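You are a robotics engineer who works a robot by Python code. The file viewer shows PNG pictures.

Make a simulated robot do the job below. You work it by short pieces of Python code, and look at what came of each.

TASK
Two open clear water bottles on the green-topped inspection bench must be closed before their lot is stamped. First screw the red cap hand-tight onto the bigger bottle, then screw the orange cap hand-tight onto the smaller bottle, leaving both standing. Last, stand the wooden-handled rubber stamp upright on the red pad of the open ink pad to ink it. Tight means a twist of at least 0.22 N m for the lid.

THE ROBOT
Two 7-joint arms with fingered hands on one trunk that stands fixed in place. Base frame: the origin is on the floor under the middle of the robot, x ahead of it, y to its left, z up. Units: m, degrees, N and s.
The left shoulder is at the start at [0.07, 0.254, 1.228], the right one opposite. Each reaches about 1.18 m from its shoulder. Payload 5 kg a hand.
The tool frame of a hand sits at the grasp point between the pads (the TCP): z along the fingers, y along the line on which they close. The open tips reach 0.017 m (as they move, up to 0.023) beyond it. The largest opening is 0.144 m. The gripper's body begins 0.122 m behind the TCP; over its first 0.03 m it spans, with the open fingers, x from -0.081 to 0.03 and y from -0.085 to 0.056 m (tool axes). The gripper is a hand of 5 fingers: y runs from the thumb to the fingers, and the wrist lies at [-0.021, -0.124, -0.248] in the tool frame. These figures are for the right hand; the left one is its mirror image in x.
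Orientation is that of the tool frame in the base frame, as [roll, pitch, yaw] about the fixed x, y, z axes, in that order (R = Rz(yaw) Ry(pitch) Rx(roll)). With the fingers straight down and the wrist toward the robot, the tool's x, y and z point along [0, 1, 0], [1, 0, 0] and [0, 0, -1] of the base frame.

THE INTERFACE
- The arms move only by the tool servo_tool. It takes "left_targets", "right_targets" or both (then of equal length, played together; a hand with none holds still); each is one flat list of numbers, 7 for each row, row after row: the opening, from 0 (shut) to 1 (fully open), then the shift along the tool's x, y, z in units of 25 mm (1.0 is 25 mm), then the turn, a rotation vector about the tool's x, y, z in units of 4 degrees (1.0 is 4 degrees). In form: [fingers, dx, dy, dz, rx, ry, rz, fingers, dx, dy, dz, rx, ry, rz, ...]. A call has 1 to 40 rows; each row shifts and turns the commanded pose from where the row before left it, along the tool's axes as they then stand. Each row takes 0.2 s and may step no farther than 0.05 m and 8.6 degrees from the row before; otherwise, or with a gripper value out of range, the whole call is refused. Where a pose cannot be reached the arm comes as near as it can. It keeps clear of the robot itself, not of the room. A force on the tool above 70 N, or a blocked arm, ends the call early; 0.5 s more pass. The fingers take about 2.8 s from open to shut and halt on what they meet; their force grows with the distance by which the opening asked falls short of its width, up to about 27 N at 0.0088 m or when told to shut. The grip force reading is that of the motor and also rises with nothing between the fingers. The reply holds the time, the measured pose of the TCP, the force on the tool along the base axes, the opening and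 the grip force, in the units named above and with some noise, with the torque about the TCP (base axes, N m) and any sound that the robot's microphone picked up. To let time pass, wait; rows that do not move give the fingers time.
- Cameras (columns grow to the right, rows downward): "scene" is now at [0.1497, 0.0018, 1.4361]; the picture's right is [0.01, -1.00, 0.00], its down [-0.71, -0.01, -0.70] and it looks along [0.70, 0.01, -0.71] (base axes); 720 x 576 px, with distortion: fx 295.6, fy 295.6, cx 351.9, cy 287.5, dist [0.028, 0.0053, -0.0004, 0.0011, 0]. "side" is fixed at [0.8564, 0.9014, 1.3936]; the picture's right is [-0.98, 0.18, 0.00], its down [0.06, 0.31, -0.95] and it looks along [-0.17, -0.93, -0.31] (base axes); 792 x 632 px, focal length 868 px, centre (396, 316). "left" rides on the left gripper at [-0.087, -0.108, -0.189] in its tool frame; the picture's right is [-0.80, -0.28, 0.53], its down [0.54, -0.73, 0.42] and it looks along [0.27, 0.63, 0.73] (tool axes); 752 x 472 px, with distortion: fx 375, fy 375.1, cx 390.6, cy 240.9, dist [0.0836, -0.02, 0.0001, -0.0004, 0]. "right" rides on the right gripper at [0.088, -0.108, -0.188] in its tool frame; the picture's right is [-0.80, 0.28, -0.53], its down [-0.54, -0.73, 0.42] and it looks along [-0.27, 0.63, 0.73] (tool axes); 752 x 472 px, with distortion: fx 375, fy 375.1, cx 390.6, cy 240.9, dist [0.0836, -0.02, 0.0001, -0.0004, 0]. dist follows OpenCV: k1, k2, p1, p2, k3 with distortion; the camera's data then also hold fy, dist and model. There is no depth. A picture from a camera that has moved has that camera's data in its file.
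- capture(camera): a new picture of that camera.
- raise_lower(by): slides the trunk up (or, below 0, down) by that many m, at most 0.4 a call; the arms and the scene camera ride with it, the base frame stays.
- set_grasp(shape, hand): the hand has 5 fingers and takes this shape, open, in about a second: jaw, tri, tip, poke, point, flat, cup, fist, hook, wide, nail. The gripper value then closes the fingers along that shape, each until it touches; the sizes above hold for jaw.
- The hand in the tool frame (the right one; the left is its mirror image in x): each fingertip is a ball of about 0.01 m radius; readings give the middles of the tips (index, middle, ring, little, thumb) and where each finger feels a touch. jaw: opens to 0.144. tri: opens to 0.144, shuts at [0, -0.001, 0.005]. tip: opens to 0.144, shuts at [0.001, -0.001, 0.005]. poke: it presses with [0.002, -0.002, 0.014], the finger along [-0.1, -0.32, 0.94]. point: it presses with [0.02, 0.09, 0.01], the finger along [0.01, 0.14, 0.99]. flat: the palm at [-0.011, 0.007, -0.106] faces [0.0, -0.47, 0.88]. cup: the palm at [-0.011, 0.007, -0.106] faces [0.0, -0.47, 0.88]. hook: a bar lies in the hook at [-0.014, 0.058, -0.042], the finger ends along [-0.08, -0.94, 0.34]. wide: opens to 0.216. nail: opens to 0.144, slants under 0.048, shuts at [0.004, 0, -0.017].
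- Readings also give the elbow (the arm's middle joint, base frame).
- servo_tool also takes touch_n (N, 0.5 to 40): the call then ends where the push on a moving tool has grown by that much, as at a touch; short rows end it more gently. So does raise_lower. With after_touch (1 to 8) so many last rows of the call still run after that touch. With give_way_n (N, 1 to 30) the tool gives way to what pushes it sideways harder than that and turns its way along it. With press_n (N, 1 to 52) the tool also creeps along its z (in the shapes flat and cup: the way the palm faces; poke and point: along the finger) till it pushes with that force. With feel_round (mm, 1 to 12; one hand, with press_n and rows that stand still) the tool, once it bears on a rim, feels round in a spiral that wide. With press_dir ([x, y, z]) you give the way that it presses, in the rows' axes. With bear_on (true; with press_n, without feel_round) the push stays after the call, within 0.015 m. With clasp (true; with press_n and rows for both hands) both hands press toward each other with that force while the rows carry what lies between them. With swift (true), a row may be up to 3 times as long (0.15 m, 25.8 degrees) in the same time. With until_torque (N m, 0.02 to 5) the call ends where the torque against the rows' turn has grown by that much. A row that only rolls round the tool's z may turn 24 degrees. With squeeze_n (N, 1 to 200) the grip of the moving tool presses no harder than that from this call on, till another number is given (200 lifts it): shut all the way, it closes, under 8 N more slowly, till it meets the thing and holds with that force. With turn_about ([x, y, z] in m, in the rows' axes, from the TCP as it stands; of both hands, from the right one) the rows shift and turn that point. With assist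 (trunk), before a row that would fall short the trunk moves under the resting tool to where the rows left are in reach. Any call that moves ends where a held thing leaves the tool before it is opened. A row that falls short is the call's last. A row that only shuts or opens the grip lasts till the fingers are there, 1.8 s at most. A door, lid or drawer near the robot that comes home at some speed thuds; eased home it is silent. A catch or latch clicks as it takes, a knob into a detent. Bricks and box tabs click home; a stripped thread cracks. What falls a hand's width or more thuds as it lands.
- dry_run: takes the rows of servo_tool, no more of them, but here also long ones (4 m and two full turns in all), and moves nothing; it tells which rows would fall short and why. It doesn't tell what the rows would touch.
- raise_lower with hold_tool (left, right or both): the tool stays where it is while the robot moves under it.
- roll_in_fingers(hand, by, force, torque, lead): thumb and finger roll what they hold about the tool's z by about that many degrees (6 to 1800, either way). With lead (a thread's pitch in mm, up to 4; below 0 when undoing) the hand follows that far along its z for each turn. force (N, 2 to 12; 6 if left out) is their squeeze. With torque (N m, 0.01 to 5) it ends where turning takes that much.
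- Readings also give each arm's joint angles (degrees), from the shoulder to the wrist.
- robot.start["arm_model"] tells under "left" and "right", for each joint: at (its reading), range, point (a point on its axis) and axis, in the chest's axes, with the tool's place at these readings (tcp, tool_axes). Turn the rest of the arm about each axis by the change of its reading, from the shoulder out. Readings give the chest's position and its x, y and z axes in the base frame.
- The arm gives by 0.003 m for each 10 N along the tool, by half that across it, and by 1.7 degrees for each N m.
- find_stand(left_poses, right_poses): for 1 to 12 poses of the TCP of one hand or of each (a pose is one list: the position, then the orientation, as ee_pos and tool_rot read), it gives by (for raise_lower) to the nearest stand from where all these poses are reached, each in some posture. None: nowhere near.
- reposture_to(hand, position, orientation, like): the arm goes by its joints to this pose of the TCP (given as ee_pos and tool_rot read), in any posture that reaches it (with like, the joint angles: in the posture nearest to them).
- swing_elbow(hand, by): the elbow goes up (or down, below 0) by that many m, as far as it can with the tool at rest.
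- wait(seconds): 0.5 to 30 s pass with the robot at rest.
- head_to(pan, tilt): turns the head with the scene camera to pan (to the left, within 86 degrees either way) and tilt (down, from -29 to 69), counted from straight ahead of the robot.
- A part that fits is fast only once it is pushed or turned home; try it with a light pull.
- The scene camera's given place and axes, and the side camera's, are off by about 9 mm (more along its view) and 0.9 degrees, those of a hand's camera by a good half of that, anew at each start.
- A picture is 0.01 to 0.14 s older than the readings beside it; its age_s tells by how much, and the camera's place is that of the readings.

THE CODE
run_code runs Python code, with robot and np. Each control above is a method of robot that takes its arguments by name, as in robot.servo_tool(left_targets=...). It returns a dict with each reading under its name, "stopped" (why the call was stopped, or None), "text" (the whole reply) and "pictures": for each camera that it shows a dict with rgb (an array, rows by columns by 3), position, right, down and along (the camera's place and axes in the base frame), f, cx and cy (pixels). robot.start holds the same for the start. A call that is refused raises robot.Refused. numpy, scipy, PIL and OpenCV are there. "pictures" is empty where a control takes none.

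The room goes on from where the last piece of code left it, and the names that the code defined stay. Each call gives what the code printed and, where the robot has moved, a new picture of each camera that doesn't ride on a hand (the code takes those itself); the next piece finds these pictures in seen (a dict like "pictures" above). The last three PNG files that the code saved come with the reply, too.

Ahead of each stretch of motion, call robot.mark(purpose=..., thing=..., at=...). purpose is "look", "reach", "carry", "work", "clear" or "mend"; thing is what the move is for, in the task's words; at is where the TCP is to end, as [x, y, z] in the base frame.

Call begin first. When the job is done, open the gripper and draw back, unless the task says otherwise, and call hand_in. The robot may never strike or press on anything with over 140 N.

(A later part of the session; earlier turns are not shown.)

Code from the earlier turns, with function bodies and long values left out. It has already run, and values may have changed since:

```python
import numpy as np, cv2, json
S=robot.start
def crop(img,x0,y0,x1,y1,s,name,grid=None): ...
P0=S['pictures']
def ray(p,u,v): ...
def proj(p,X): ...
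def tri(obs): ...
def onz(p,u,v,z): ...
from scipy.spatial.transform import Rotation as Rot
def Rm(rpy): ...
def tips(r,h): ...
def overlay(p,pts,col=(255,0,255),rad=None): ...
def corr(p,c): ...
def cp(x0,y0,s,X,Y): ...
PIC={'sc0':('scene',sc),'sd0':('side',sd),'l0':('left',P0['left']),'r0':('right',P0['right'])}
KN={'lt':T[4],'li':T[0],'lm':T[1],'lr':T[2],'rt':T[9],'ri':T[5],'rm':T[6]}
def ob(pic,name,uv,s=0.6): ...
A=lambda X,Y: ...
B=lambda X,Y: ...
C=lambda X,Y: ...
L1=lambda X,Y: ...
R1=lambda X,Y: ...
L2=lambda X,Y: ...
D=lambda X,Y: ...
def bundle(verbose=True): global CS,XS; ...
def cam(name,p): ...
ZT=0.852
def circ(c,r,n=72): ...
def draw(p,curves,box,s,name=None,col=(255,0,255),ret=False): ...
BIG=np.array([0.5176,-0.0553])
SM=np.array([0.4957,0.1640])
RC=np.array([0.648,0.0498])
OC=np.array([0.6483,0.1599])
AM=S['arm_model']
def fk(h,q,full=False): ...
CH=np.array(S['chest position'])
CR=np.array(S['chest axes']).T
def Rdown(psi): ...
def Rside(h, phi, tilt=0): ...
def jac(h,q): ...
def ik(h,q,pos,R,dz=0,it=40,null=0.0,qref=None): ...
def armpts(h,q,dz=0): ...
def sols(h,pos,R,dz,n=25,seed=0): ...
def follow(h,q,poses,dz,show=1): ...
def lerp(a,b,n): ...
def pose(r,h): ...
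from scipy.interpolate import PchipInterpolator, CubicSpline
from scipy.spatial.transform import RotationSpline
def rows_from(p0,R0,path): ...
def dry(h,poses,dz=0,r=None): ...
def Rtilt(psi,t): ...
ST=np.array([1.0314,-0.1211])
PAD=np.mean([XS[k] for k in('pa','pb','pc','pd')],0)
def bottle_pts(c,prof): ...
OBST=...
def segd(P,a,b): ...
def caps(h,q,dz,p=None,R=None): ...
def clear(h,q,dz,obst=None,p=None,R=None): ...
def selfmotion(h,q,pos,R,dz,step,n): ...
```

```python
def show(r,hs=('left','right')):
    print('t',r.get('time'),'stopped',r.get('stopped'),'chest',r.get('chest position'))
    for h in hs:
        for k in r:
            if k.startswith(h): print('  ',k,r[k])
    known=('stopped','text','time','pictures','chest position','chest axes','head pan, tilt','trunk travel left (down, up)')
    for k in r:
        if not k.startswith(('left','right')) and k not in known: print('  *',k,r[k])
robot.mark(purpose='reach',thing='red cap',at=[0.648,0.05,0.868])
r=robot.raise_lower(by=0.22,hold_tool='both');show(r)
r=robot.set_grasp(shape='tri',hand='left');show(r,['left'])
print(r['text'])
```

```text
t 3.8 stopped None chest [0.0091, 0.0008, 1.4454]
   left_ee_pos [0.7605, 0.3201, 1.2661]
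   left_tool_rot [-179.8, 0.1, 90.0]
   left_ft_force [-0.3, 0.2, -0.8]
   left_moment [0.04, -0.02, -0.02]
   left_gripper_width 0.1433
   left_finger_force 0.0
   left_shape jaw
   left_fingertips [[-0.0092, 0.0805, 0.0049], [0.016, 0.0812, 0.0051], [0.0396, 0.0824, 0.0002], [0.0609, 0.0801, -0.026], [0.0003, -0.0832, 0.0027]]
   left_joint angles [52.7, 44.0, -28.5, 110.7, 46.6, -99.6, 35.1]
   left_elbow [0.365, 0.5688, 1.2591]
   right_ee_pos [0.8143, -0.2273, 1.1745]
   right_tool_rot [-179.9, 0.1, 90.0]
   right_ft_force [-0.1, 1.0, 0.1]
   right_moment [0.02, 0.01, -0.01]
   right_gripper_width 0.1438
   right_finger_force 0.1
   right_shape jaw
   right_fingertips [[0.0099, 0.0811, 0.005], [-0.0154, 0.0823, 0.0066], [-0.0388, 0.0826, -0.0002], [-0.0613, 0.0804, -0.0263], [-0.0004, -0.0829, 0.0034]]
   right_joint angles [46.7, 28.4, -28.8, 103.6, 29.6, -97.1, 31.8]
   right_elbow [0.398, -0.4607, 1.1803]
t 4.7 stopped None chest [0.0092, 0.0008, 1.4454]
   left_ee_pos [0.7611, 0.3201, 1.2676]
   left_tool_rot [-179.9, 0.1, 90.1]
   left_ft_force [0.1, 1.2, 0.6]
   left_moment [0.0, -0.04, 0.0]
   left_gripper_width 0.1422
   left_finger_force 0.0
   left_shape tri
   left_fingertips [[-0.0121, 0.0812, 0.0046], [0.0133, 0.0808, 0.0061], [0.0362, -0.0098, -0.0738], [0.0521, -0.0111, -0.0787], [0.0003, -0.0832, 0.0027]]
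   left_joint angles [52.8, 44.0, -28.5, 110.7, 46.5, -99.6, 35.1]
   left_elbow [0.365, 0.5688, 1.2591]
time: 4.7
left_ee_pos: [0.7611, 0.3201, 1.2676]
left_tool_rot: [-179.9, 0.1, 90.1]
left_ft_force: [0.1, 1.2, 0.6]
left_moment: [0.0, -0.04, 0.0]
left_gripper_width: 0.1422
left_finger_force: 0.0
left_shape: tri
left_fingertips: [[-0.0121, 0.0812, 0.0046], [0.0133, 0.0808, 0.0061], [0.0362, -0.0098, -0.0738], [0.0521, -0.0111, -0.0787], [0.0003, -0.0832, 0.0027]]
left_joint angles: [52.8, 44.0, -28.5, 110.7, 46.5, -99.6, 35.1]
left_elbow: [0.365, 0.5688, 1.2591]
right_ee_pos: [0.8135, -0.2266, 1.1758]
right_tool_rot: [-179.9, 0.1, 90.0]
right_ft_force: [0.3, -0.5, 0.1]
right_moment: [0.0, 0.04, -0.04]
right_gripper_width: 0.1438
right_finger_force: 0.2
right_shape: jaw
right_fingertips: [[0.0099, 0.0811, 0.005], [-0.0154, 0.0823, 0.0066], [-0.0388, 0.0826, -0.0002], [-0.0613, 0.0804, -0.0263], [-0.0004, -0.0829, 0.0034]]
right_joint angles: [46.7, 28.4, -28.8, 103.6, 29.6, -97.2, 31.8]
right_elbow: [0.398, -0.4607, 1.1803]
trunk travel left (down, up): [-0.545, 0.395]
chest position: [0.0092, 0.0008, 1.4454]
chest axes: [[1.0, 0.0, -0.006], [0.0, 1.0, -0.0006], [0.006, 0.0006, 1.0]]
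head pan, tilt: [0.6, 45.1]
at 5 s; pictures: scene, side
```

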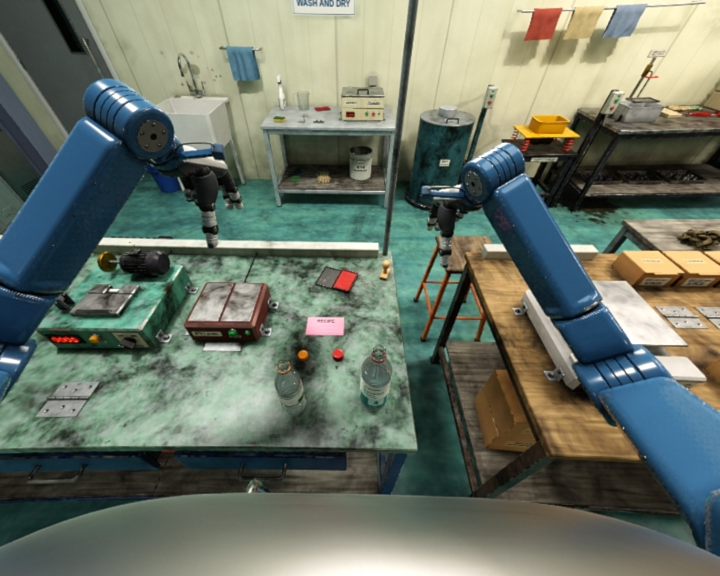

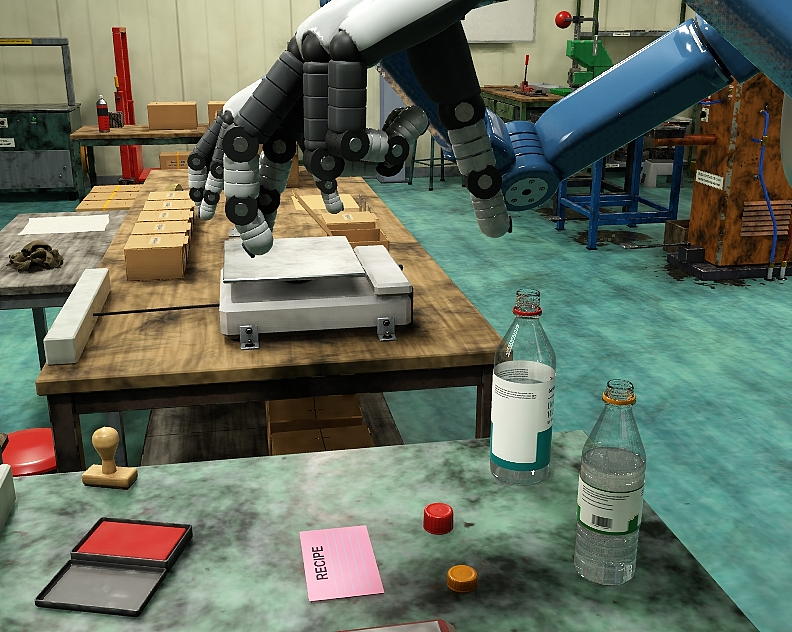

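```python
CUR=r;DZ=0.22
for h in('left','right'):
    a=pose(S,h);qs=follow(h,S[h+'_joint angles'],lerp(a,(a[0]-[0,0,.22],a[1]),10),0,0);print(np.round(qs[-1],1),CUR[h+'_joint angles'])
def spline(way,n=None,vmax=.04,wmax=7.0,ease=0.25):
    """way: list of (p,R,g); smooth curve through them, sampled with eased ends"""
    P=np.array([w[0] for w in way],float);Rs=Rot.from_matrix([w[1] for w in way]);G=np.array([w[2] for w in way],float)
    d=[max(np.linalg.norm(P[i+1]-P[i])/vmax,np.degrees((Rs[i].inv()*Rs[i+1]).magnitude())/wmax,.3) for i in range(len(way)-1)]
    t=np.r_[0,np.cumsum(d)];fp=PchipInterpolator(t,P);fr=RotationSpline(t,Rs);fg=PchipInterpolator(t,G)
    tt=np.linspace(0,t[-1],600);pp=fp(tt);rr=fr(tt)
    ds=np.maximum(np.linalg.norm(np.diff(pp,axis=0),axis=1)/vmax,np.degrees((rr[:-1].inv()*rr[1:]).magnitude())/wmax)+1e-6
    s=np.r_[0,np.cumsum(ds)]
    def prof(n):
        k=np.arange(n)+.5;m=max(min(3,n*ease*1.5),1e-6);v=np.minimum(1,np.minimum(k,n-k)/m+.12);return np.cumsum(v)
    if n is None:
        n=1
        while prof(n)[-1]<s[-1]:n+=1
    u=prof(n);u=u/u[-1]*s[-1];ts=np.interp(u,s,tt)
    return [(fp(x),fr(x).as_matrix(),float(np.clip(fg(x),0,1))) for x in ts]
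CMD={h:pose(S,h) for h in('left','right')}
def check(h,path,step=3,obst=None,q=None):
    q=q if q is not None else CUR[h+'_joint angles'];worst=(9,)
    for i,(p,R,g) in enumerate(path):
        q,e=ik(h,q,p,R,DZ);c=clear(h,q,DZ,obst,p,R)
        if c[0]<worst[0]:worst=c
        if step and (i%step==0 or i==len(path)-1):print(i,p,round(g,2),np.round(q).astype(int),round(e,3),'elb',armpts(h,q,DZ)[3],c[0],c[1:])
    print(h,'worst',worst);return q
def rowstats(rows):
    a=np.array(rows).reshape(-1,7);return len(a),np.linalg.norm(a[:,1:4],axis=1).max()*.025,np.linalg.norm(a[:,4:],axis=1).max()*4
wl=[(*CMD['left'],1),([.675,.12,1.10],Rdown(-70),.6),([*RC,.95],Rdown(-110),.43)]
wr=[(*CMD['right'],1),([.63,-.22,1.06],Rside('right',85,45),1),([BIG[0]-.01,-.165,.975],Rside('right',90),1)]
pr_=spline(wr);pl_=spline(wl,n=len(pr_))
check('left',pl_);check('right',pr_)
print(rowstats(rows_from(*CMD['left'],pl_)),rowstats(rows_from(*CMD['right'],pr_)))
print(robot.dry_run(left_targets=rows_from(*CMD['left'],pl_),right_targets=rows_from(*CMD['right'],pr_))['text'])
```

```text
[ 52.9  43.4 -28.8 109.1  46.2 -99.   34.3] [52.8, 44.0, -28.5, 110.7, 46.5, -99.6, 35.1]
[ 47.1  28.2 -29.1 102.2  29.7 -96.6  31.4] [46.7, 28.4, -28.8, 103.6, 29.6, -97.2, 31.8]
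0 [0.759 0.312 1.264] 0.98 [ 53  43 -29 110  47 -98  33] 0.0 elb [0.367 0.564 1.257] 0.364 ('elbow', 'small')
3 [0.728 0.244 1.225] 0.85 [ 48  42 -30 113  55 -91  20] 0.0 elb [0.358 0.557 1.232] 0.324 ('palm', 'small')
6 [0.698 0.175 1.166] 0.72 [ 45  40 -33 112  63 -84   1] 0.0 elb [0.352 0.539 1.203] 0.252 ('palm', 'small')
9 [0.674 0.118 1.097] 0.6 [ 43  36 -39 107  72 -81 -22] 0.0 elb [0.357 0.511 1.178] 0.193 ('palm', 'small')
12 [0.656 0.072 1.011] 0.49 [ 43  30 -45  97  79 -82 -48] 0.0 elb [0.37  0.469 1.156] 0.124 ('palm', 'big')
15 [0.648 0.05  0.95 ] 0.43 [ 43  26 -50  89  81 -85 -65] 0.0 elb [0.38  0.435 1.144] 0.084 ('palm', 'big')
left worst (np.float64(0.084), 'palm', 'big')
0 [ 0.805 -0.227  1.171] 1.0 [ 45  29 -28 104  31 -96  32] 0.0 elb [ 0.389 -0.463  1.174] 0.298 ('fore', 'big')
3 [ 0.729 -0.226  1.124] 1.0 [ 28  32 -16 115  38 -87  39] 0.0 elb [ 0.286 -0.493  1.106] 0.263 ('cam', 'big')
6 [ 0.652 -0.222  1.075] 1.0 [  6  31  -2 122  49 -72  40] 0.0 elb [ 0.148 -0.495  1.052] 0.226 ('palm', 'big')
9 [ 0.589 -0.212  1.032] 1.0 [-10  27   7 120  69 -57  28] 0.0 elb [ 0.034 -0.466  1.029] 0.192 ('palm', 'big')
12 [ 0.535 -0.186  0.995] 1.0 [-17  19   9 112  94 -54   8] 0.0 elb [-0.029 -0.411  1.015] 0.152 ('palm', 'big')
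15 [ 0.508 -0.165  0.975] 1.0 [-19  13   9 105 106 -59  -3] 0.0 elb [-0.044 -0.362  1.004] 0.126 ('palm', 'big')
right worst (np.float64(0.126), 'palm', 'big')
(16, np.float64(0.03429755045687529), np.float64(8.017496228816348)) (16, np.float64(0.033451901703232444), np.float64(6.603190936838272))
every row is in reach
left fingertips at the last pose, as now bent (base frame): [[0.608, -0.022, 0.946], [0.631, -0.032, 0.945], [0.684, 0.046, 1.025], [0.699, 0.043, 1.031], [0.675, 0.128, 0.948]]
right fingertips at the last pose, as now bent (base frame): [[0.588, -0.16, 0.984], [0.589, -0.159, 0.959], [0.59, -0.165, 0.936], [0.587, -0.191, 0.914], [0.424, -0.162, 0.975]]
at 5 s; pictures: scene, side
```

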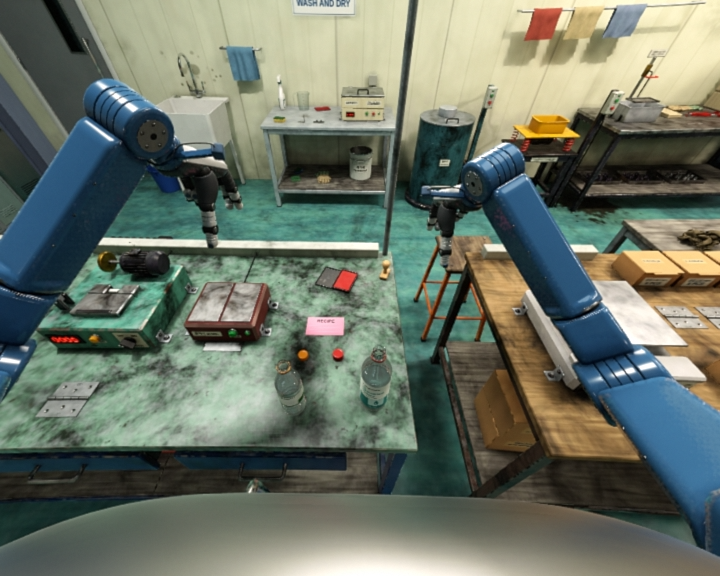

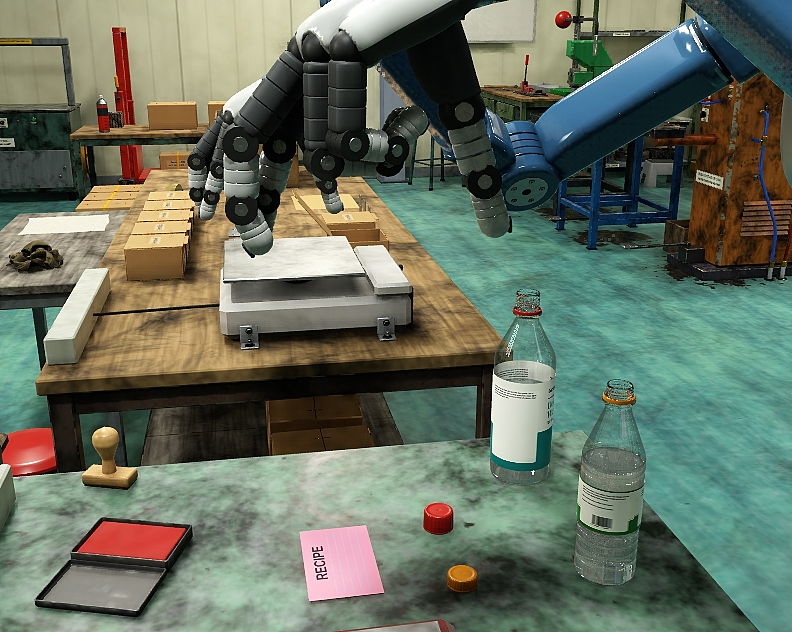

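```python
LOG=[]
def go(left=None,right=None,**kw):
    global CUR
    a={}
    if left is not None: a['left_targets']=rows_from(*CMD['left'],left)
    if right is not None: a['right_targets']=rows_from(*CMD['right'],right)
    r=robot.servo_tool(**a,**kw);CUR=r;LOG.append(r)
    for h,pth in(('left',left),('right',right)):
        if pth is None: continue
        m=pose(r,h);e=m[0]-pth[-1][0];ea=np.degrees(Rot.from_matrix(m[1]@pth[-1][1].T).as_rotvec())
        print(h,'meas-cmd mm',e*1000,'deg',ea)
        if r['stopped'] or kw.get('press_n') or kw.get('give_way_n'): CMD[h]=m
        else: CMD[h]=(np.array(pth[-1][0],float),pth[-1][1])
    return r
def snap(c):
    r=robot.capture(camera=c);return r['pictures'][c],r
wl=[(*CMD['left'],1),([.675,.12,1.10],Rdown(-68),.6),([*RC,.93],Rdown(-110),.43)]
wr=[(*CMD['right'],1),([.63,-.22,1.06],Rside('right',85,45),1),([BIG[0],-.165,.975],Rside('right',90),1)]
pr_=spline(wr,n=17);pl_=spline(wl,n=17)
print(rowstats(rows_from(*CMD['left'],pl_)),rowstats(rows_from(*CMD['right'],pr_)))
robot.mark(purpose='reach',thing='red cap and bigger bottle',at=[0.648,0.05,0.93])
r=go(pl_,pr_);show(r)
l1,rl1=snap('left');r1,rr1=snap('right')
def scene_curves():
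    cv=[circ([*BIG,z],r) for z,r in[(1.094,.0135),(1.0714,.017),(1.0,.0385),(.87,.0385)]]+[circ([*SM,z],r) for z,r in[(1.0635,.0135),(1.05,.016),(.975,.032),(.865,.032)]]
    return cv+[circ([*RC,z],.017) for z in(ZT,.872)]+[circ([*OC,z],.0157) for z in(ZT,.8635)]
def front(p,cv): return [c for c in cv if ((np.atleast_2d(c)-p['position'])@p['along']/np.linalg.norm(np.atleast_2d(c)-p['position'],axis=1)).min()>.55]
def tipc(r,h): return [[t] for t in tips(r,h)]
p=cam('left',l1);draw(p,front(p,scene_curves()+tipc(rl1,'left')),(0,0,752,472),2,'a.png')
p=cam('right',r1);draw(p,front(p,scene_curves()+tipc(rr1,'right')+tipc(rr1,'left')),(0,0,752,472),2,'b.png')
```

```text
(17, np.float64(0.0342301426748269), np.float64(7.472829687155035)) (17, np.float64(0.0316938076315969), np.float64(6.154604578289915))
left meas-cmd mm [-2.3  1.4  1.9] deg [0.128 0.06  0.2  ]
right meas-cmd mm [ 0.9 -0.4 -0.5] deg [-0.038 -0.092 -0.   ]
t 9.3 stopped None chest [0.0061, -0.0008, 1.4464]
   left_ee_pos [0.6457, 0.0512, 0.9319]
   left_tool_rot [-179.9, 0.1, -19.8]
   left_ft_force [0.5, 0.0, -0.3]
   left_moment [0.0, 0.0, -0.01]
   left_gripper_width 0.0631
   left_finger_force 0.1
   left_shape tri
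   left_fingertips [[-0.0121, 0.0409, 0.0068], [0.0119, 0.0412, 0.0055], [0.0343, -0.0102, -0.0781], [0.0509, -0.0121, -0.088], [0.0002, -0.0431, 0.0044]]
   left_joint angles [41.6, 26.3, -50.0, 88.7, 80.5, -83.6, -65.8]
   left_elbow [0.3732, 0.4371, 1.1387]
   left joints allow a turn about the tool's z of [130.0, -170.0]
   right_ee_pos [0.5185, -0.1654, 0.9745]
   right_tool_rot [112.6, -89.9, 157.4]
   right_ft_force [0.2, -0.3, 0.1]
   right_moment [-0.03, 0.04, 0.01]
   right_gripper_width 0.1438
   right_finger_force 0.2
   right_shape jaw
   right_fingertips [[0.0099, 0.0811, 0.005], [-0.0154, 0.0823, 0.0066], [-0.0388, 0.0826, -0.0002], [-0.0616, 0.0798, -0.0268], [-0.0004, -0.0829, 0.0034]]
   right_joint angles [-17.9, 11.9, 9.9, 104.6, 105.2, -59.3, -2.0]
   right_elbow [-0.0371, -0.3563, 1.0009]
   right joints allow a turn about the tool's z of [200.0, -160.0]
Traceback (most recent call last):
  File "code13", line 30, in <module>
    p=cam('left',l1);draw(p,front(p,scene_curves()+tipc(rl1,'left')),(0,0,752,472),2,'a.png')
                                                   ~~~~^^^^^^^^^^^^
  File "code13", line 29, in tipc
    def tipc(r,h): return [[t] for t in tips(r,h)]
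                                        ~~~~^^^^^
  File "code4", line 4, in tips
    def tips(r,h): return np.array(r[h+'_ee_pos'])+np.array(r[h+'_fingertips'])@Rm(r[h+'_tool_rot']).T
                                   ~^^^^^^^^^^^^^
KeyError: 'left_ee_pos'
at 9 s; pictures: scene, side
```

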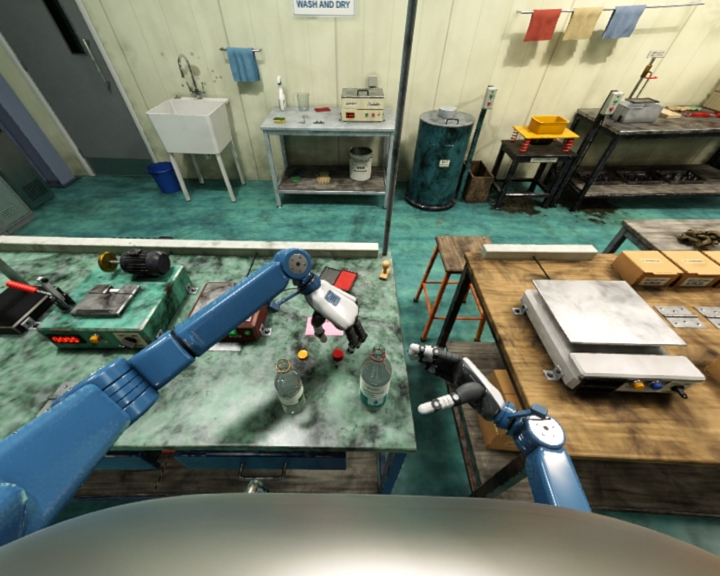

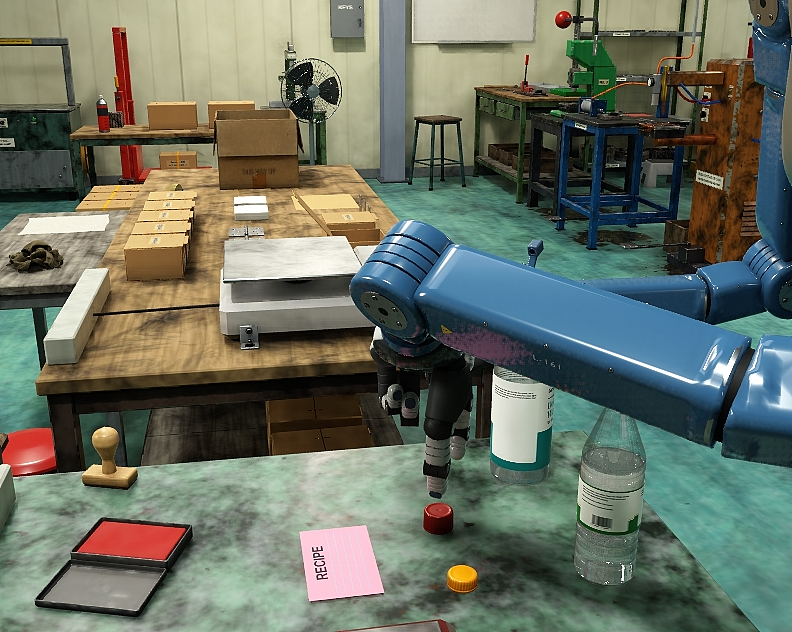

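```python
print(rl1['text'])
l1b,_=snap('left')
for p in (l1,l1b): print(p['position'],p['along'])
def toolpose(p,h):
    # tool pose from the hand camera's reported pose
    Rc=np.stack([p['right'],p['down'],p['along']],1);R=Rc@HC[h][1].T;return p['position']-R@HC[h][0],R
HC={}
for h in('left','right'):
    p0,R0=pose(S,h);c=P0[h];HC[h]=(R0.T@(c['position']-p0),R0.T@np.stack([c['right'],c['down'],c['along']],1))
print(toolpose(l1,'left')[0],toolpose(l1b,'left')[0],toolpose(r1,'right')[0])
p=cam('left',l1);draw(p,front(p,scene_curves()+tipc(CUR,'left')),(0,0,752,472),2,'a.png')
p=cam('right',r1);draw(p,front(p,scene_curves()+tipc(CUR,'right')+tipc(CUR,'left')),(0,0,752,472),2,'b.png')
```

```text
taken
[0.602 0.182 1.12 ] [ 0.038 -0.679 -0.733]
[0.602 0.182 1.12 ] [ 0.038 -0.679 -0.733]
[0.647 0.05  0.931] [0.647 0.05  0.931] [ 0.517 -0.164  0.974]
at 9 s; pictures: a.png, b.png
```

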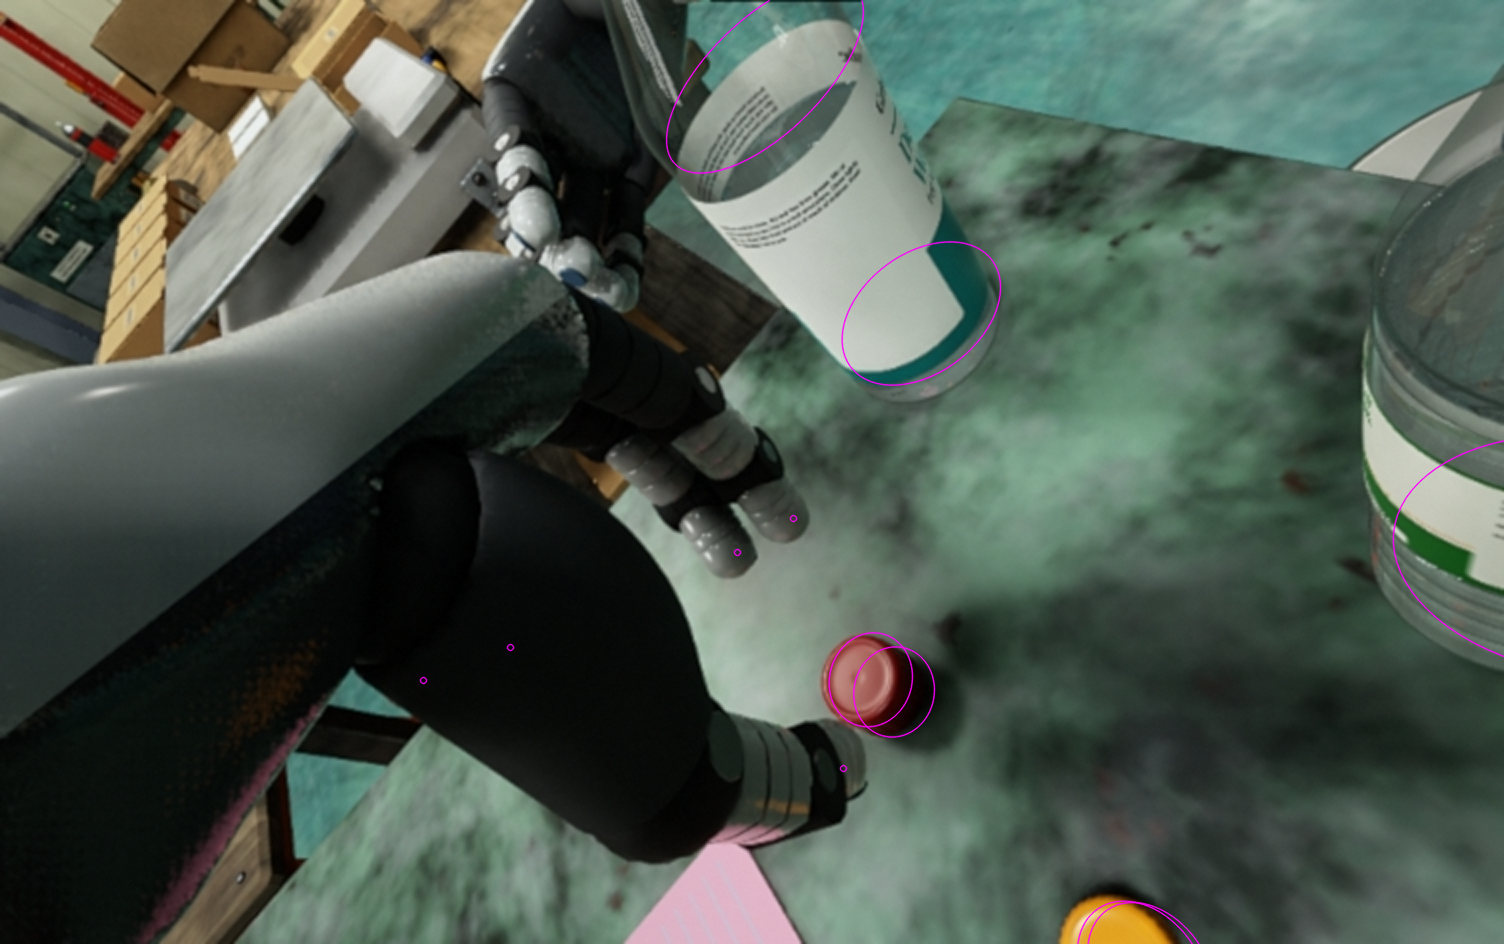

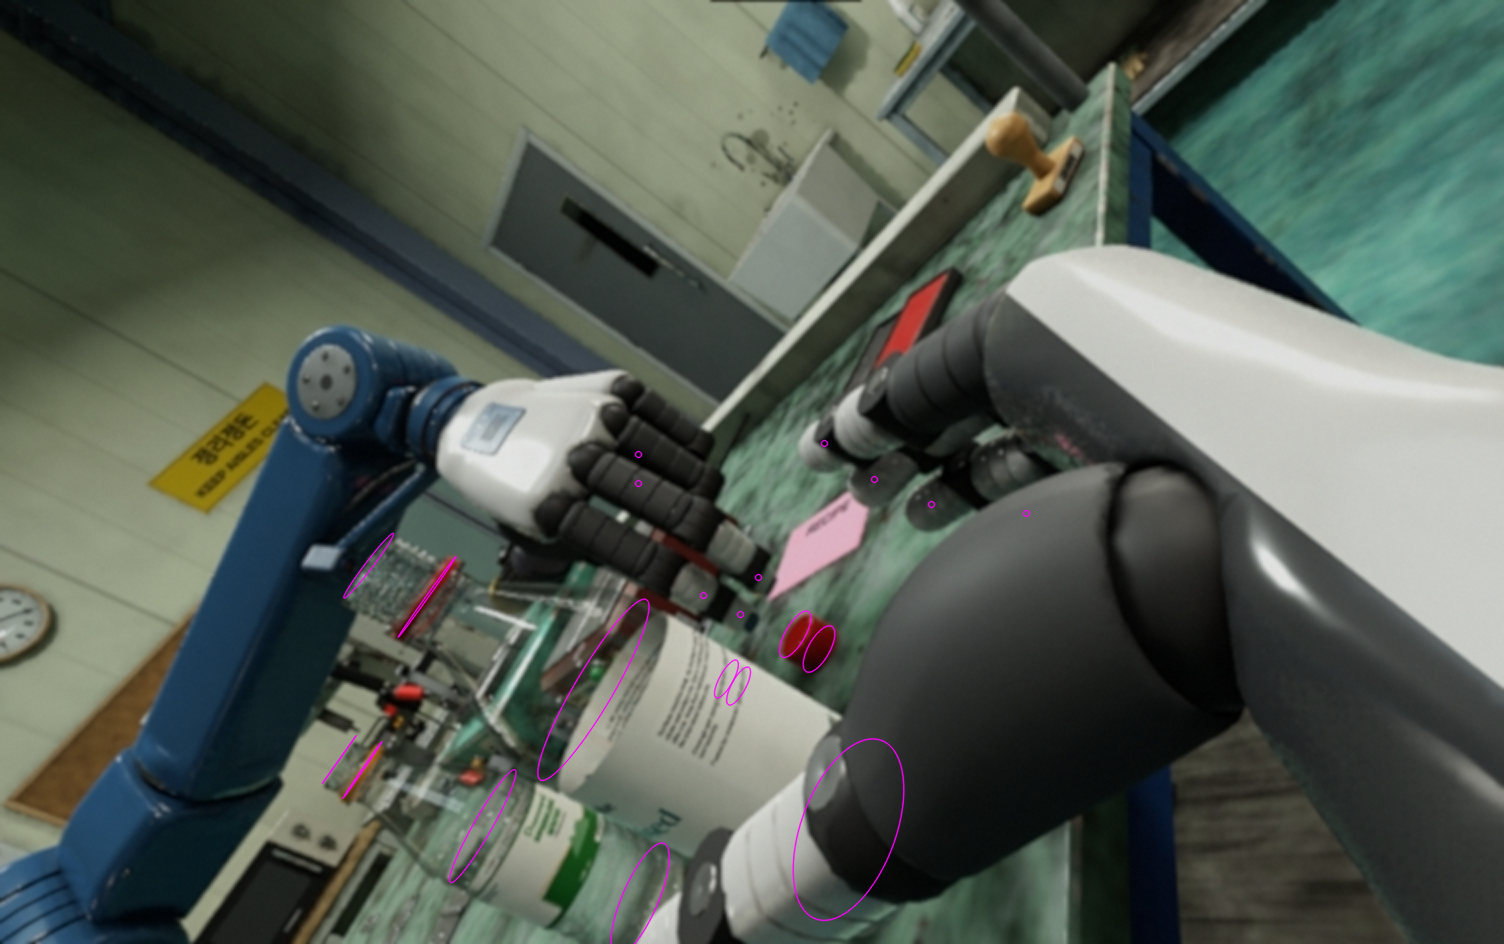

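```python
crop(l1['rgb'],320,220,500,410,6,'a.png',10)
crop(r1['rgb'],150,250,260,420,7,'b.png',10)
crop(r1['rgb'],360,190,500,350,7,'c.png',10)
```

```text
at 9 s; pictures: a.png, b.png, c.png
```

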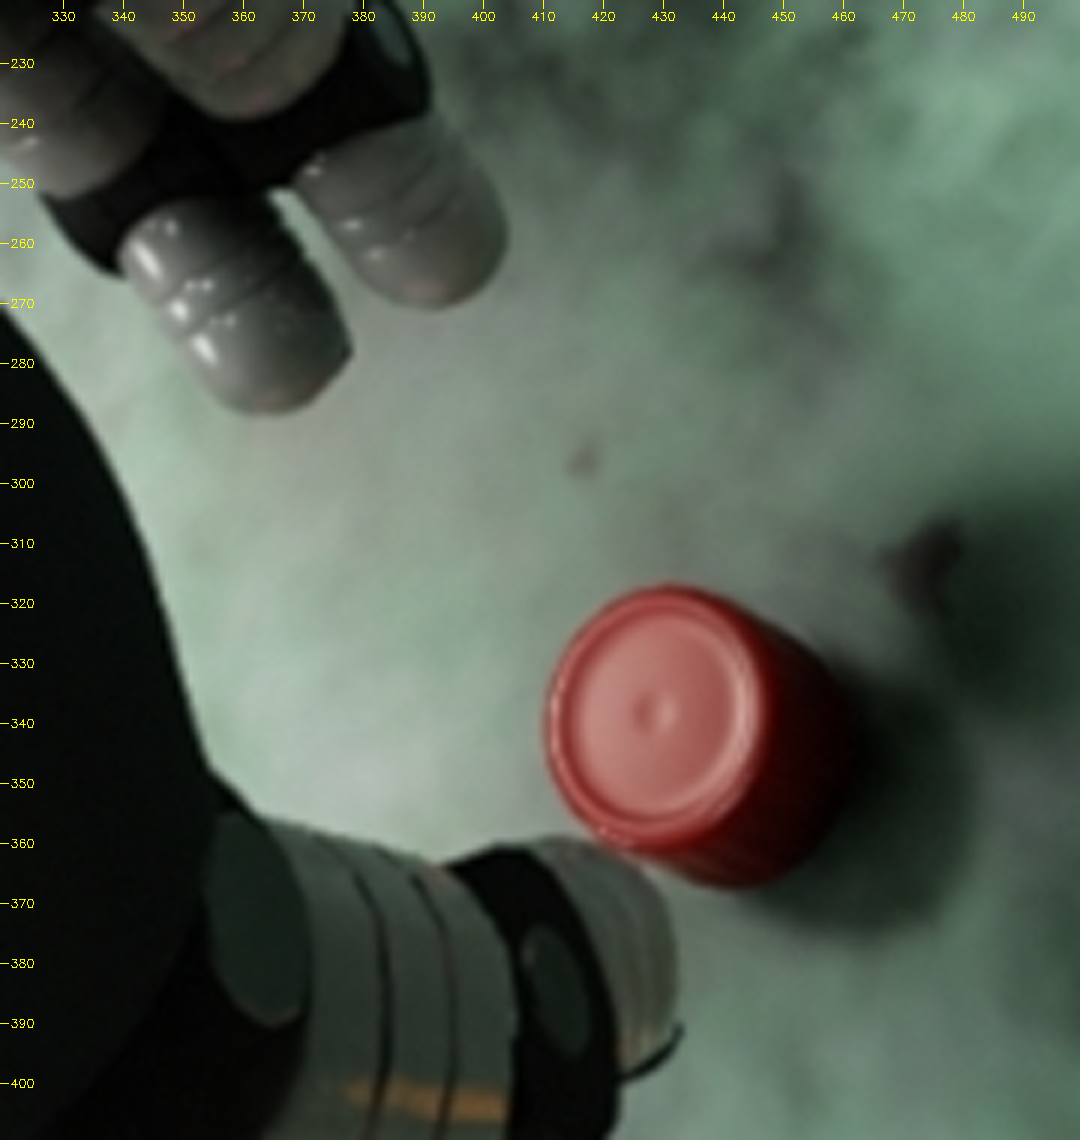

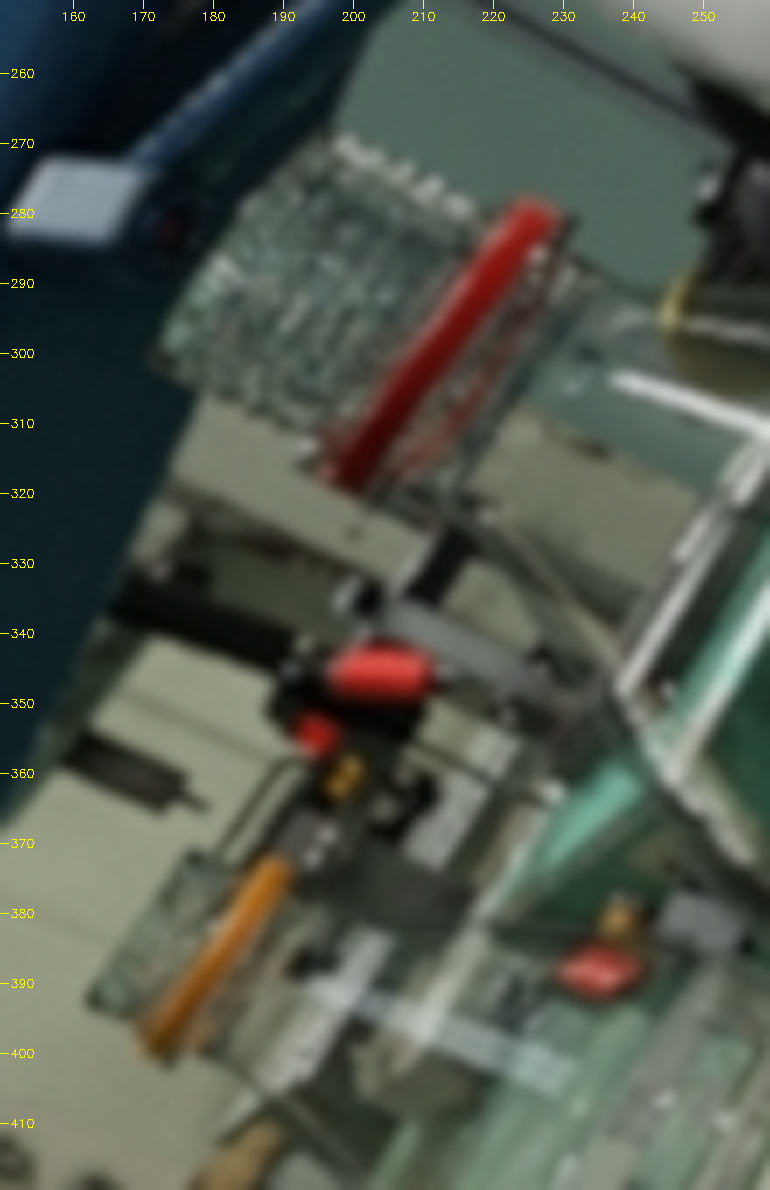

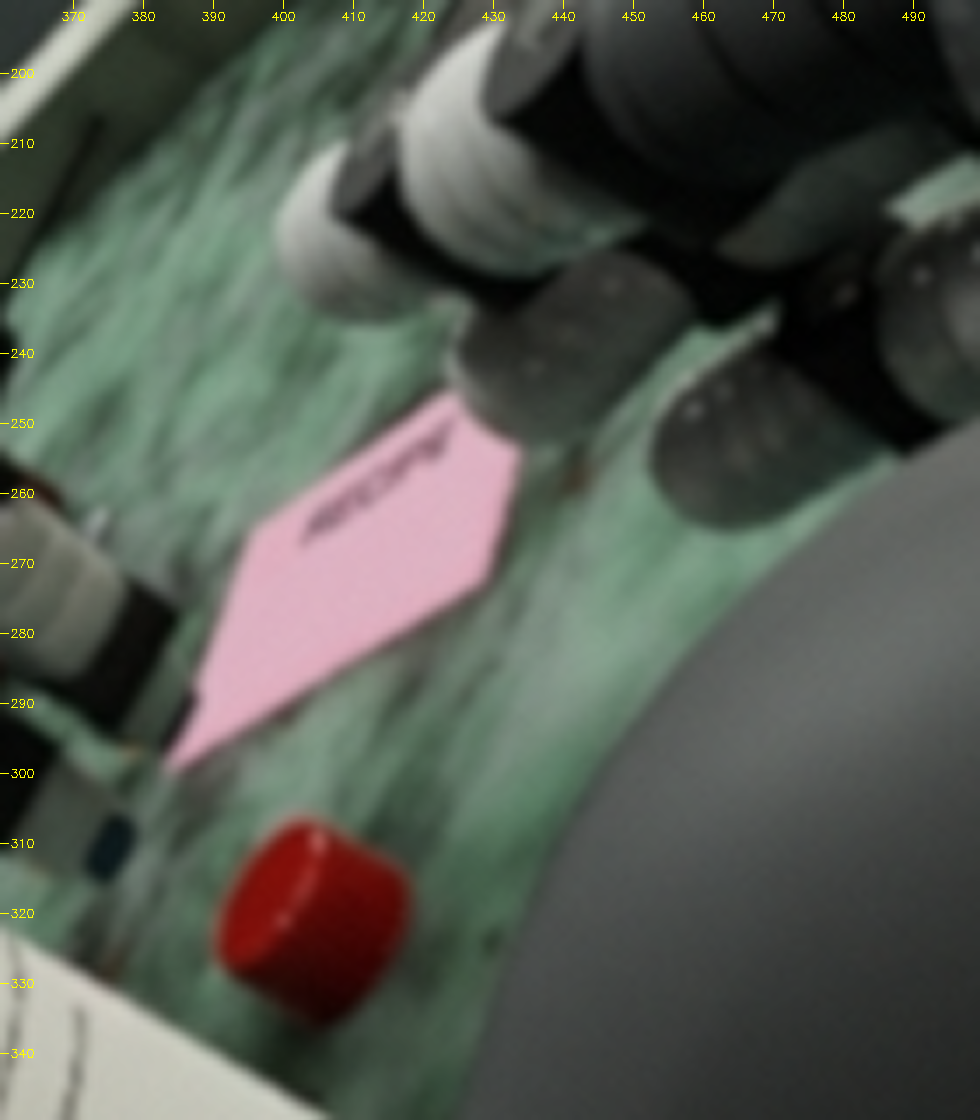

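```python
print(HC['left'][0],HC['right'][0])
PIC['l1']=('left',l1);PIC['r1']=('right',r1)
def addtips(pic,h,r,uvs,s=1.2):
    p,R=toolpose(PIC[pic][1],h)
    for i,uv in uvs.items():
        n=f'{pic}_t{i}';KN[n]=p+R@np.array(r[h+'_fingertips'][i]);ob(pic,n,uv,s)
A1=lambda X,Y:cp(320,220,6,X,Y);B1=lambda X,Y:cp(150,250,7,X,Y);C1=lambda X,Y:cp(360,190,7,X,Y)
addtips('l1','left',CUR,{0:A1(427,229),1:A1(270,333)})
addtips('r1','right',CUR,{0:C1(365,235),1:C1(537,362),2:C1(733,448)})
ob('l1','redtop',A1(655,713));ob('l1','spot',A1(928,562),1);ob('l1','tc',(479.5,48.3),1.5)
ob('r1','redtop',C1(270,893),1);ob('r1','card1',C1(250,527),.8);ob('r1','card3',C1(489,580),.8);ob('r1','card4',C1(165,776),.8)
ob('r1','bigring',B1(441,346));ob('r1','smring',B1(216,957));ob('r1','bigmouth',B1(240,245),1.2);ob('r1','smmouth',B1(140,927),1)
ob('r1','knob',(505,68),1.2)
np.set_printoptions(precision=4);bundle()
```

```text
[-0.088 -0.109 -0.188] [ 0.088 -0.107 -0.189]
scene [ -2.1814  -0.3267 -11.4544] [ 0.4948  0.1734 -0.4248]
side [ 0.617  -0.7863  3.0936] [-0.0112 -0.1323 -0.1124]
left [ 3.1434  3.1742 -6.5882] [ 0.2405 -0.4209  0.1156]
right [-1.7892  1.5414 -0.0546] [ 0.2233 -0.3257  0.1385]
bar1 [ 1.1417 -0.0997  0.897 ] [0.0031 0.0015 0.0031]
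bigmouth [ 0.5175 -0.0554  1.0927] [0.0008 0.0014 0.0008]
bigring [ 0.5173 -0.0556  1.0706] [0.0008 0.0013 0.0006]
card1 [0.8075 0.1631 0.8523] [0.0007 0.0009 0.001 ]
card2 [0.8079 0.0352 0.8522] [0.0008 0.001  0.001 ]
card3 [0.7308 0.0346 0.8521] [0.0008 0.0011 0.001 ]
card4 [0.731  0.1629 0.8521] [0.0007 0.0009 0.001 ]
knob [ 1.0322 -0.1218  0.9116] [0.0013 0.0011 0.0014]
lid1 [1.073  0.1203 0.8574] [0.0012 0.0009 0.0013]
lid2 [0.9724 0.1544 0.8564] [0.0009 0.0009 0.0012]
ortop [0.6494 0.1593 0.8628] [0.0009 0.0015 0.0013]
pa [1.0453 0.0505 0.864 ] [0.0012 0.0009 0.0015]
pb [ 1.0252 -0.0085  0.8641] [0.001  0.0009 0.0013]
pc [0.9313 0.0233 0.8634] [0.0008 0.0008 0.0012]
pd [0.9511 0.0823 0.8637] [0.001  0.0009 0.0014]
redtop [0.6494 0.0486 0.8716] [0.0006 0.0009 0.001 ]
smmouth [0.4951 0.1618 1.0617] [0.001  0.0017 0.0009]
smring [0.496  0.1636 1.0488] [0.0008 0.0013 0.0008]
spot [0.6137 0.0527 0.8517] [0.0007 0.0009 0.001 ]
tc [ 0.3888 -0.1613  0.8471] [0.0015 0.0023 0.0022]
at 9 s; pictures: none, as the robot has not moved
```

```python
RC=XS['redtop'][:2].copy();BIG=np.array([0.5174,-0.0555]);SM=np.array([0.4958,0.1633]);OC=XS['ortop'][:2].copy()
np.set_printoptions(precision=3)
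down=spline([(*CMD['left'],.43),([*RC,.8705],Rdown(-110),.35)],vmax=.018)
q1=check('left',down,0)
for psi in(10,-10,-30):
    print('psi',psi)
    w=[([*RC,.8705],Rdown(-110),0),([RC[0]-.003,RC[1],.98],Rdown(-104),0),([.615,.022,1.11],Rdown((-110+psi)/2),0),([*BIG,1.135],Rdown(psi),0)]
    pth=spline(w);q2=check('left',pth,4,q=q1)
    q3=check('left',[(np.array([*BIG,1.095]),Rdown(a),0) for a in np.arange(psi,psi-281,-5)],6,q=q2)
```

```text
left worst (np.float64(0.071), 'cam', 'small')
psi 10
0 [0.649 0.049 0.882] 0.0 [ 40  24 -51  83  79 -81 -70] 0.0 elb [0.367 0.423 1.125] 0.071 ('cam', 'small')
4 [0.643 0.047 1.016] 0.0 [ 43  29 -47  98  78 -83 -47] 0.0 elb [0.376 0.456 1.154] 0.1 ('palm', 'big')
8 [0.628 0.034 1.087] 0.0 [ 42  31 -44 113  64 -81 -12] 0.0 elb [0.367 0.472 1.156] 0.124 ('palm', 'big')
12 [0.609 0.017 1.114] 0.0 [ 41  28 -45 123  44 -89  21] 0.0 elb [0.367 0.452 1.141] 0.13 ('palm', 'big')
16 [ 0.571 -0.013  1.129] 0.0 [  41   19  -50  130   23 -108   48] 0.0 elb [0.381 0.381 1.119] 0.114 ('palm', 'big')
20 [ 0.522 -0.052  1.135] 0.0 [  73   18  -84  129   41 -115  106] 0.0 elb [0.506 0.365 1.313] 0.099 ('palm', 'big')
21 [ 0.517 -0.056  1.135] 0.0 [  75   17  -87  129   43 -115  111] 0.0 elb [0.512 0.356 1.328] 0.099 ('palm', 'big')
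left worst (np.float64(0.071), 'cam', 'small')
0 [ 0.517 -0.056  1.095] 0 [  72   17  -90  128   39 -112  111] 0.0 elb [0.506 0.361 1.309] 0.059 ('palm', 'big')
6 [ 0.517 -0.056  1.095] 0 [ 77  27 -93 132  38 -88  86] 0.0 elb [0.492 0.432 1.344] 0.059 ('palm', 'big')
12 [ 0.517 -0.056  1.095] 0 [ 80  34 -96 130  47 -63  55] 0.0 elb [0.472 0.485 1.375] 0.059 ('palm', 'big')
18 [ 0.517 -0.056  1.095] 0 [  87   35 -100  123   74  -45   12] 0.0 elb [0.471 0.496 1.415] 0.059 ('palm', 'big')
24 [ 0.517 -0.056  1.095] 0 [ 85  32 -98 113 104 -50 -37] 0.0 elb [0.484 0.472 1.409] 0.059 ('palm', 'big')
30 [ 0.517 -0.056  1.095] 0 [ 83  25 -94 103 117 -69 -70] 0.0 elb [0.505 0.421 1.39 ] 0.059 ('palm', 'big')
36 [ 0.517 -0.056  1.095] 0 [ 83  17 -94  95 120 -86 -95] 0.0 elb [0.524 0.359 1.389] 0.059 ('palm', 'big')
42 [ 0.517 -0.056  1.095] 0 [  84   10  -96   92  117 -101 -117] 0.0 elb [0.534 0.302 1.398] 0.059 ('palm', 'big')
48 [ 0.517 -0.056  1.095] 0 [  86    5  -99   93  109 -110 -139] 0.0 elb [0.538 0.262 1.411] 0.059 ('palm', 'big')
54 [ 0.517 -0.056  1.095] 0 [  89    3 -102  100   98 -114 -161] 0.0 elb [0.539 0.243 1.43 ] 0.059 ('palm', 'big')
56 [ 0.517 -0.056  1.095] 0 [  90    3 -103  103   94 -114 -169] 0.0 elb [0.539 0.241 1.438] 0.059 ('palm', 'big')
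left worst (np.float64(0.059), 'palm', 'big')
psi -10
0 [0.649 0.049 0.882] 0.0 [ 40  24 -51  83  79 -81 -70] 0.0 elb [0.367 0.423 1.125] 0.071 ('cam', 'small')
4 [0.643 0.047 1.019] 0.0 [ 43  29 -46  98  79 -83 -47] 0.0 elb [0.377 0.456 1.154] 0.1 ('palm', 'big')
8 [0.624 0.03  1.097] 0.0 [ 43  30 -44 114  64 -82 -11] 0.0 elb [0.372 0.47  1.159] 0.125 ('palm', 'big')
12 [0.593 0.004 1.122] 0.0 [ 42  27 -46 125  43 -91  23] 0.0 elb [0.373 0.443 1.141] 0.122 ('palm', 'big')
16 [ 0.533 -0.043  1.135] 0.0 [  41   15  -54  132   21 -113   52] 0.0 elb [0.388 0.352 1.115] 0.102 ('palm', 'big')
18 [ 0.517 -0.056  1.135] 0.0 [  51   17  -65  132   25 -115   70] 0.0 elb [0.432 0.362 1.168] 0.099 ('palm', 'big')
left worst (np.float64(0.071), 'cam', 'small')
0 [ 0.517 -0.056  1.095] 0 [  48   19  -68  131   21 -111   70] 0.0 elb [0.415 0.376 1.153] 0.059 ('palm', 'big')
6 [ 0.517 -0.056  1.095] 0 [ 51  28 -66 131  36 -88  45] 0.0 elb [0.41  0.443 1.184] 0.059 ('palm', 'big')
12 [ 0.517 -0.056  1.095] 0 [ 55  32 -66 126  58 -73  13] 0.0 elb [0.415 0.476 1.218] 0.059 ('palm', 'big')
18 [ 0.517 -0.056  1.095] 0 [ 59  31 -68 116  82 -71 -23] 0.0 elb [0.435 0.465 1.24 ] 0.059 ('palm', 'big')
24 [ 0.517 -0.056  1.095] 0 [ 62  25 -69 106  98 -83 -55] 0.0 elb [0.462 0.422 1.251] 0.059 ('palm', 'big')
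30 [ 0.517 -0.056  1.095] 0 [ 65  18 -72  97 105 -98 -80] 0.0 elb [0.489 0.365 1.266] 0.059 ('palm', 'big')
36 [ 0.517 -0.056  1.095] 0 [  69   11  -76   92  106 -111 -103] 0.0 elb [0.506 0.311 1.284] 0.059 ('palm', 'big')
42 [ 0.517 -0.056  1.095] 0 [  78    7  -89   92  106 -115 -128] 0.0 elb [0.529 0.276 1.351] 0.059 ('palm', 'big')
48 [ 0.517 -0.056  1.095] 0 [  86    4  -99   97  101 -115 -153] 0.0 elb [0.538 0.249 1.411] 0.059 ('palm', 'big')
54 [ 0.517 -0.056  1.095] 0 [ 104    3 -116  107   99 -100 -172] 0.06 elb [0.528 0.247 1.547] 0.059 ('palm', 'big')
56 [ 0.517 -0.056  1.095] 0 [ 109   10 -120  112   96 -100 -172] 0.175 elb [0.517 0.306 1.579] 0.059 ('palm', 'big')
left worst (np.float64(0.059), 'palm', 'big')
psi -30
0 [0.649 0.049 0.882] 0.0 [ 40  24 -51  83  79 -81 -70] 0.0 elb [0.367 0.423 1.125] 0.071 ('cam', 'small')
4 [0.642 0.046 1.022] 0.0 [ 43  29 -46  99  79 -83 -47] 0.0 elb [0.378 0.456 1.155] 0.1 ('palm', 'big')
8 [0.615 0.022 1.11 ] 0.0 [ 44  30 -44 115  64 -83  -9] 0.0 elb [0.377 0.467 1.162] 0.126 ('palm', 'big')
12 [ 0.558 -0.024  1.132] 0.0 [ 42  24 -49 129  40 -95  28] 0.0 elb [0.381 0.421 1.137] 0.108 ('palm', 'big')
15 [ 0.517 -0.055  1.135] 0.0 [  42   18  -54  133   28 -106   44] 0.0 elb [0.388 0.369 1.121] 0.099 ('palm', 'big')
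left worst (np.float64(0.071), 'cam', 'small')
0 [ 0.517 -0.056  1.095] 0 [  39   20  -56  132   25 -101   43] 0.0 elb [0.366 0.384 1.106] 0.059 ('palm', 'big')
6 [ 0.517 -0.056  1.095] 0 [ 42  26 -54 128  47 -86  17] 0.0 elb [0.375 0.431 1.136] 0.059 ('palm', 'big')
12 [ 0.517 -0.056  1.095] 0 [ 47  27 -55 120  70 -81 -15] 0.0 elb [0.398 0.438 1.165] 0.059 ('palm', 'big')
18 [ 0.517 -0.056  1.095] 0 [ 52  23 -57 109  87 -88 -45] 0.0 elb [0.429 0.408 1.186] 0.059 ('palm', 'big')
24 [ 0.517 -0.056  1.095] 0 [  57   17  -61  100   97 -101  -70] 0.0 elb [0.46  0.361 1.208] 0.059 ('palm', 'big')
30 [ 0.517 -0.056  1.095] 0 [  61   11  -66   93  100 -114  -94] 0.0 elb [0.483 0.311 1.232] 0.059 ('palm', 'big')
36 [ 0.517 -0.056  1.095] 0 [  74    8  -84   92  106 -115 -120] 0.0 elb [0.522 0.287 1.323] 0.059 ('palm', 'big')
42 [ 0.517 -0.056  1.095] 0 [  84    4  -96   95  104 -115 -145] 0.0 elb [0.536 0.256 1.395] 0.059 ('palm', 'big')
48 [ 0.517 -0.056  1.095] 0 [  89    3 -102  103   93 -115 -169] 0.0 elb [0.539 0.243 1.431] 0.059 ('palm', 'big')
54 [ 0.517 -0.056  1.095] 0 [ 115   14 -126  119   93 -100 -172] 0.277 elb [0.496 0.341 1.621] 0.059 ('palm', 'big')
56 [ 0.517 -0.056  1.095] 0 [ 133   -4 -141  123   91  -74 -172] 0.262 elb [0.43  0.204 1.743] 0.059 ('palm', 'big')
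left worst (np.float64(0.059), 'palm', 'big')
at 9 s; pictures: none, as the robot has not moved
```

```python
robot.mark(purpose='reach',thing='red cap',at=[float(RC[0]),float(RC[1]),.8705])
down=spline([(*CMD['left'],.43),([*RC,.8705],Rdown(-110),.35)],n=6)
r=go(down);show(r,['left'])
if not r['stopped'] and abs(r['left_ft_force'][2])<4:
    r=go([(*CMD['left'],0)],squeeze_n=12);show(r,['left'])
l2,_=snap('left');r2,_=snap('right')
print(toolpose(l2,'left')[0])
p=cam('left',l2);draw(p,front(p,scene_curves()+tipc(CUR,'left')),(280,200,500,400),5,'a.png')
p=cam('right',r2);draw(p,front(p,scene_curves()+tipc(CUR,'left')),(330,250,470,370),7,'b.png')
```

```text
left meas-cmd mm [-0.865  1.464  1.2  ] deg [0.162 0.154 0.2  ]
t 10.9 stopped None chest [0.0062, -0.0009, 1.4464]
   left_ee_pos [0.6485, 0.0501, 0.8717]
   left_tool_rot [-179.9, 0.2, -19.8]
   left_ft_force [0.0, -0.3, -0.6]
   left_moment [0.0, -0.04, -0.03]
   left_gripper_width 0.0508
   left_finger_force 0.1
   left_shape tri
   left_fingertips [[-0.0121, 0.0347, 0.0063], [0.0136, 0.036, 0.0058], [0.0354, -0.0101, -0.0784], [0.0523, -0.0124, -0.0877], [-0.0002, -0.0358, 0.0042]]
   left_joint angles [39.2, 24.6, -51.2, 83.2, 78.8, -80.3, -70.9]
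   left_elbow [0.3636, 0.4259, 1.1224]
   left joints allow a turn about the tool's z of [130.0, -160.0]
left meas-cmd mm [-0.665  1.764  1.7  ] deg [0.128 0.06  0.2  ]
t 12.8 stopped None chest [0.0061, -0.0009, 1.4464]
   left_ee_pos [0.6487, 0.0504, 0.8722]
   left_tool_rot [-179.9, 0.1, -19.8]
   left_ft_force [0.1, 0.6, 0.4]
   left_mean force [-0.09, -0.08, 0.09]
   left_moment [0.03, 0.03, -0.01]
   left_gripper_width 0.0292
   left_finger_force 8.5
   left_shape tri
   left_fingertips [[-0.0127, 0.0209, 0.0052], [0.0128, 0.0241, 0.0052], [0.0349, -0.0101, -0.0851], [0.051, -0.0089, -0.0942], [0.0002, -0.025, 0.0036]]
   left_touch [[-0.007, 0.0156, 0.0053], [0.0073, 0.0167, 0.0042], None, None, [0.0011, -0.0165, 0.0032]]
   left_joint angles [39.2, 24.7, -51.2, 83.3, 78.7, -80.3, -70.9]
   left_elbow [0.3636, 0.4259, 1.1224]
   left joints allow a turn about the tool's z of [130.0, -160.0]
[0.647 0.048 0.872]
at 13 s; pictures: scene, side, a.png, b.png
```

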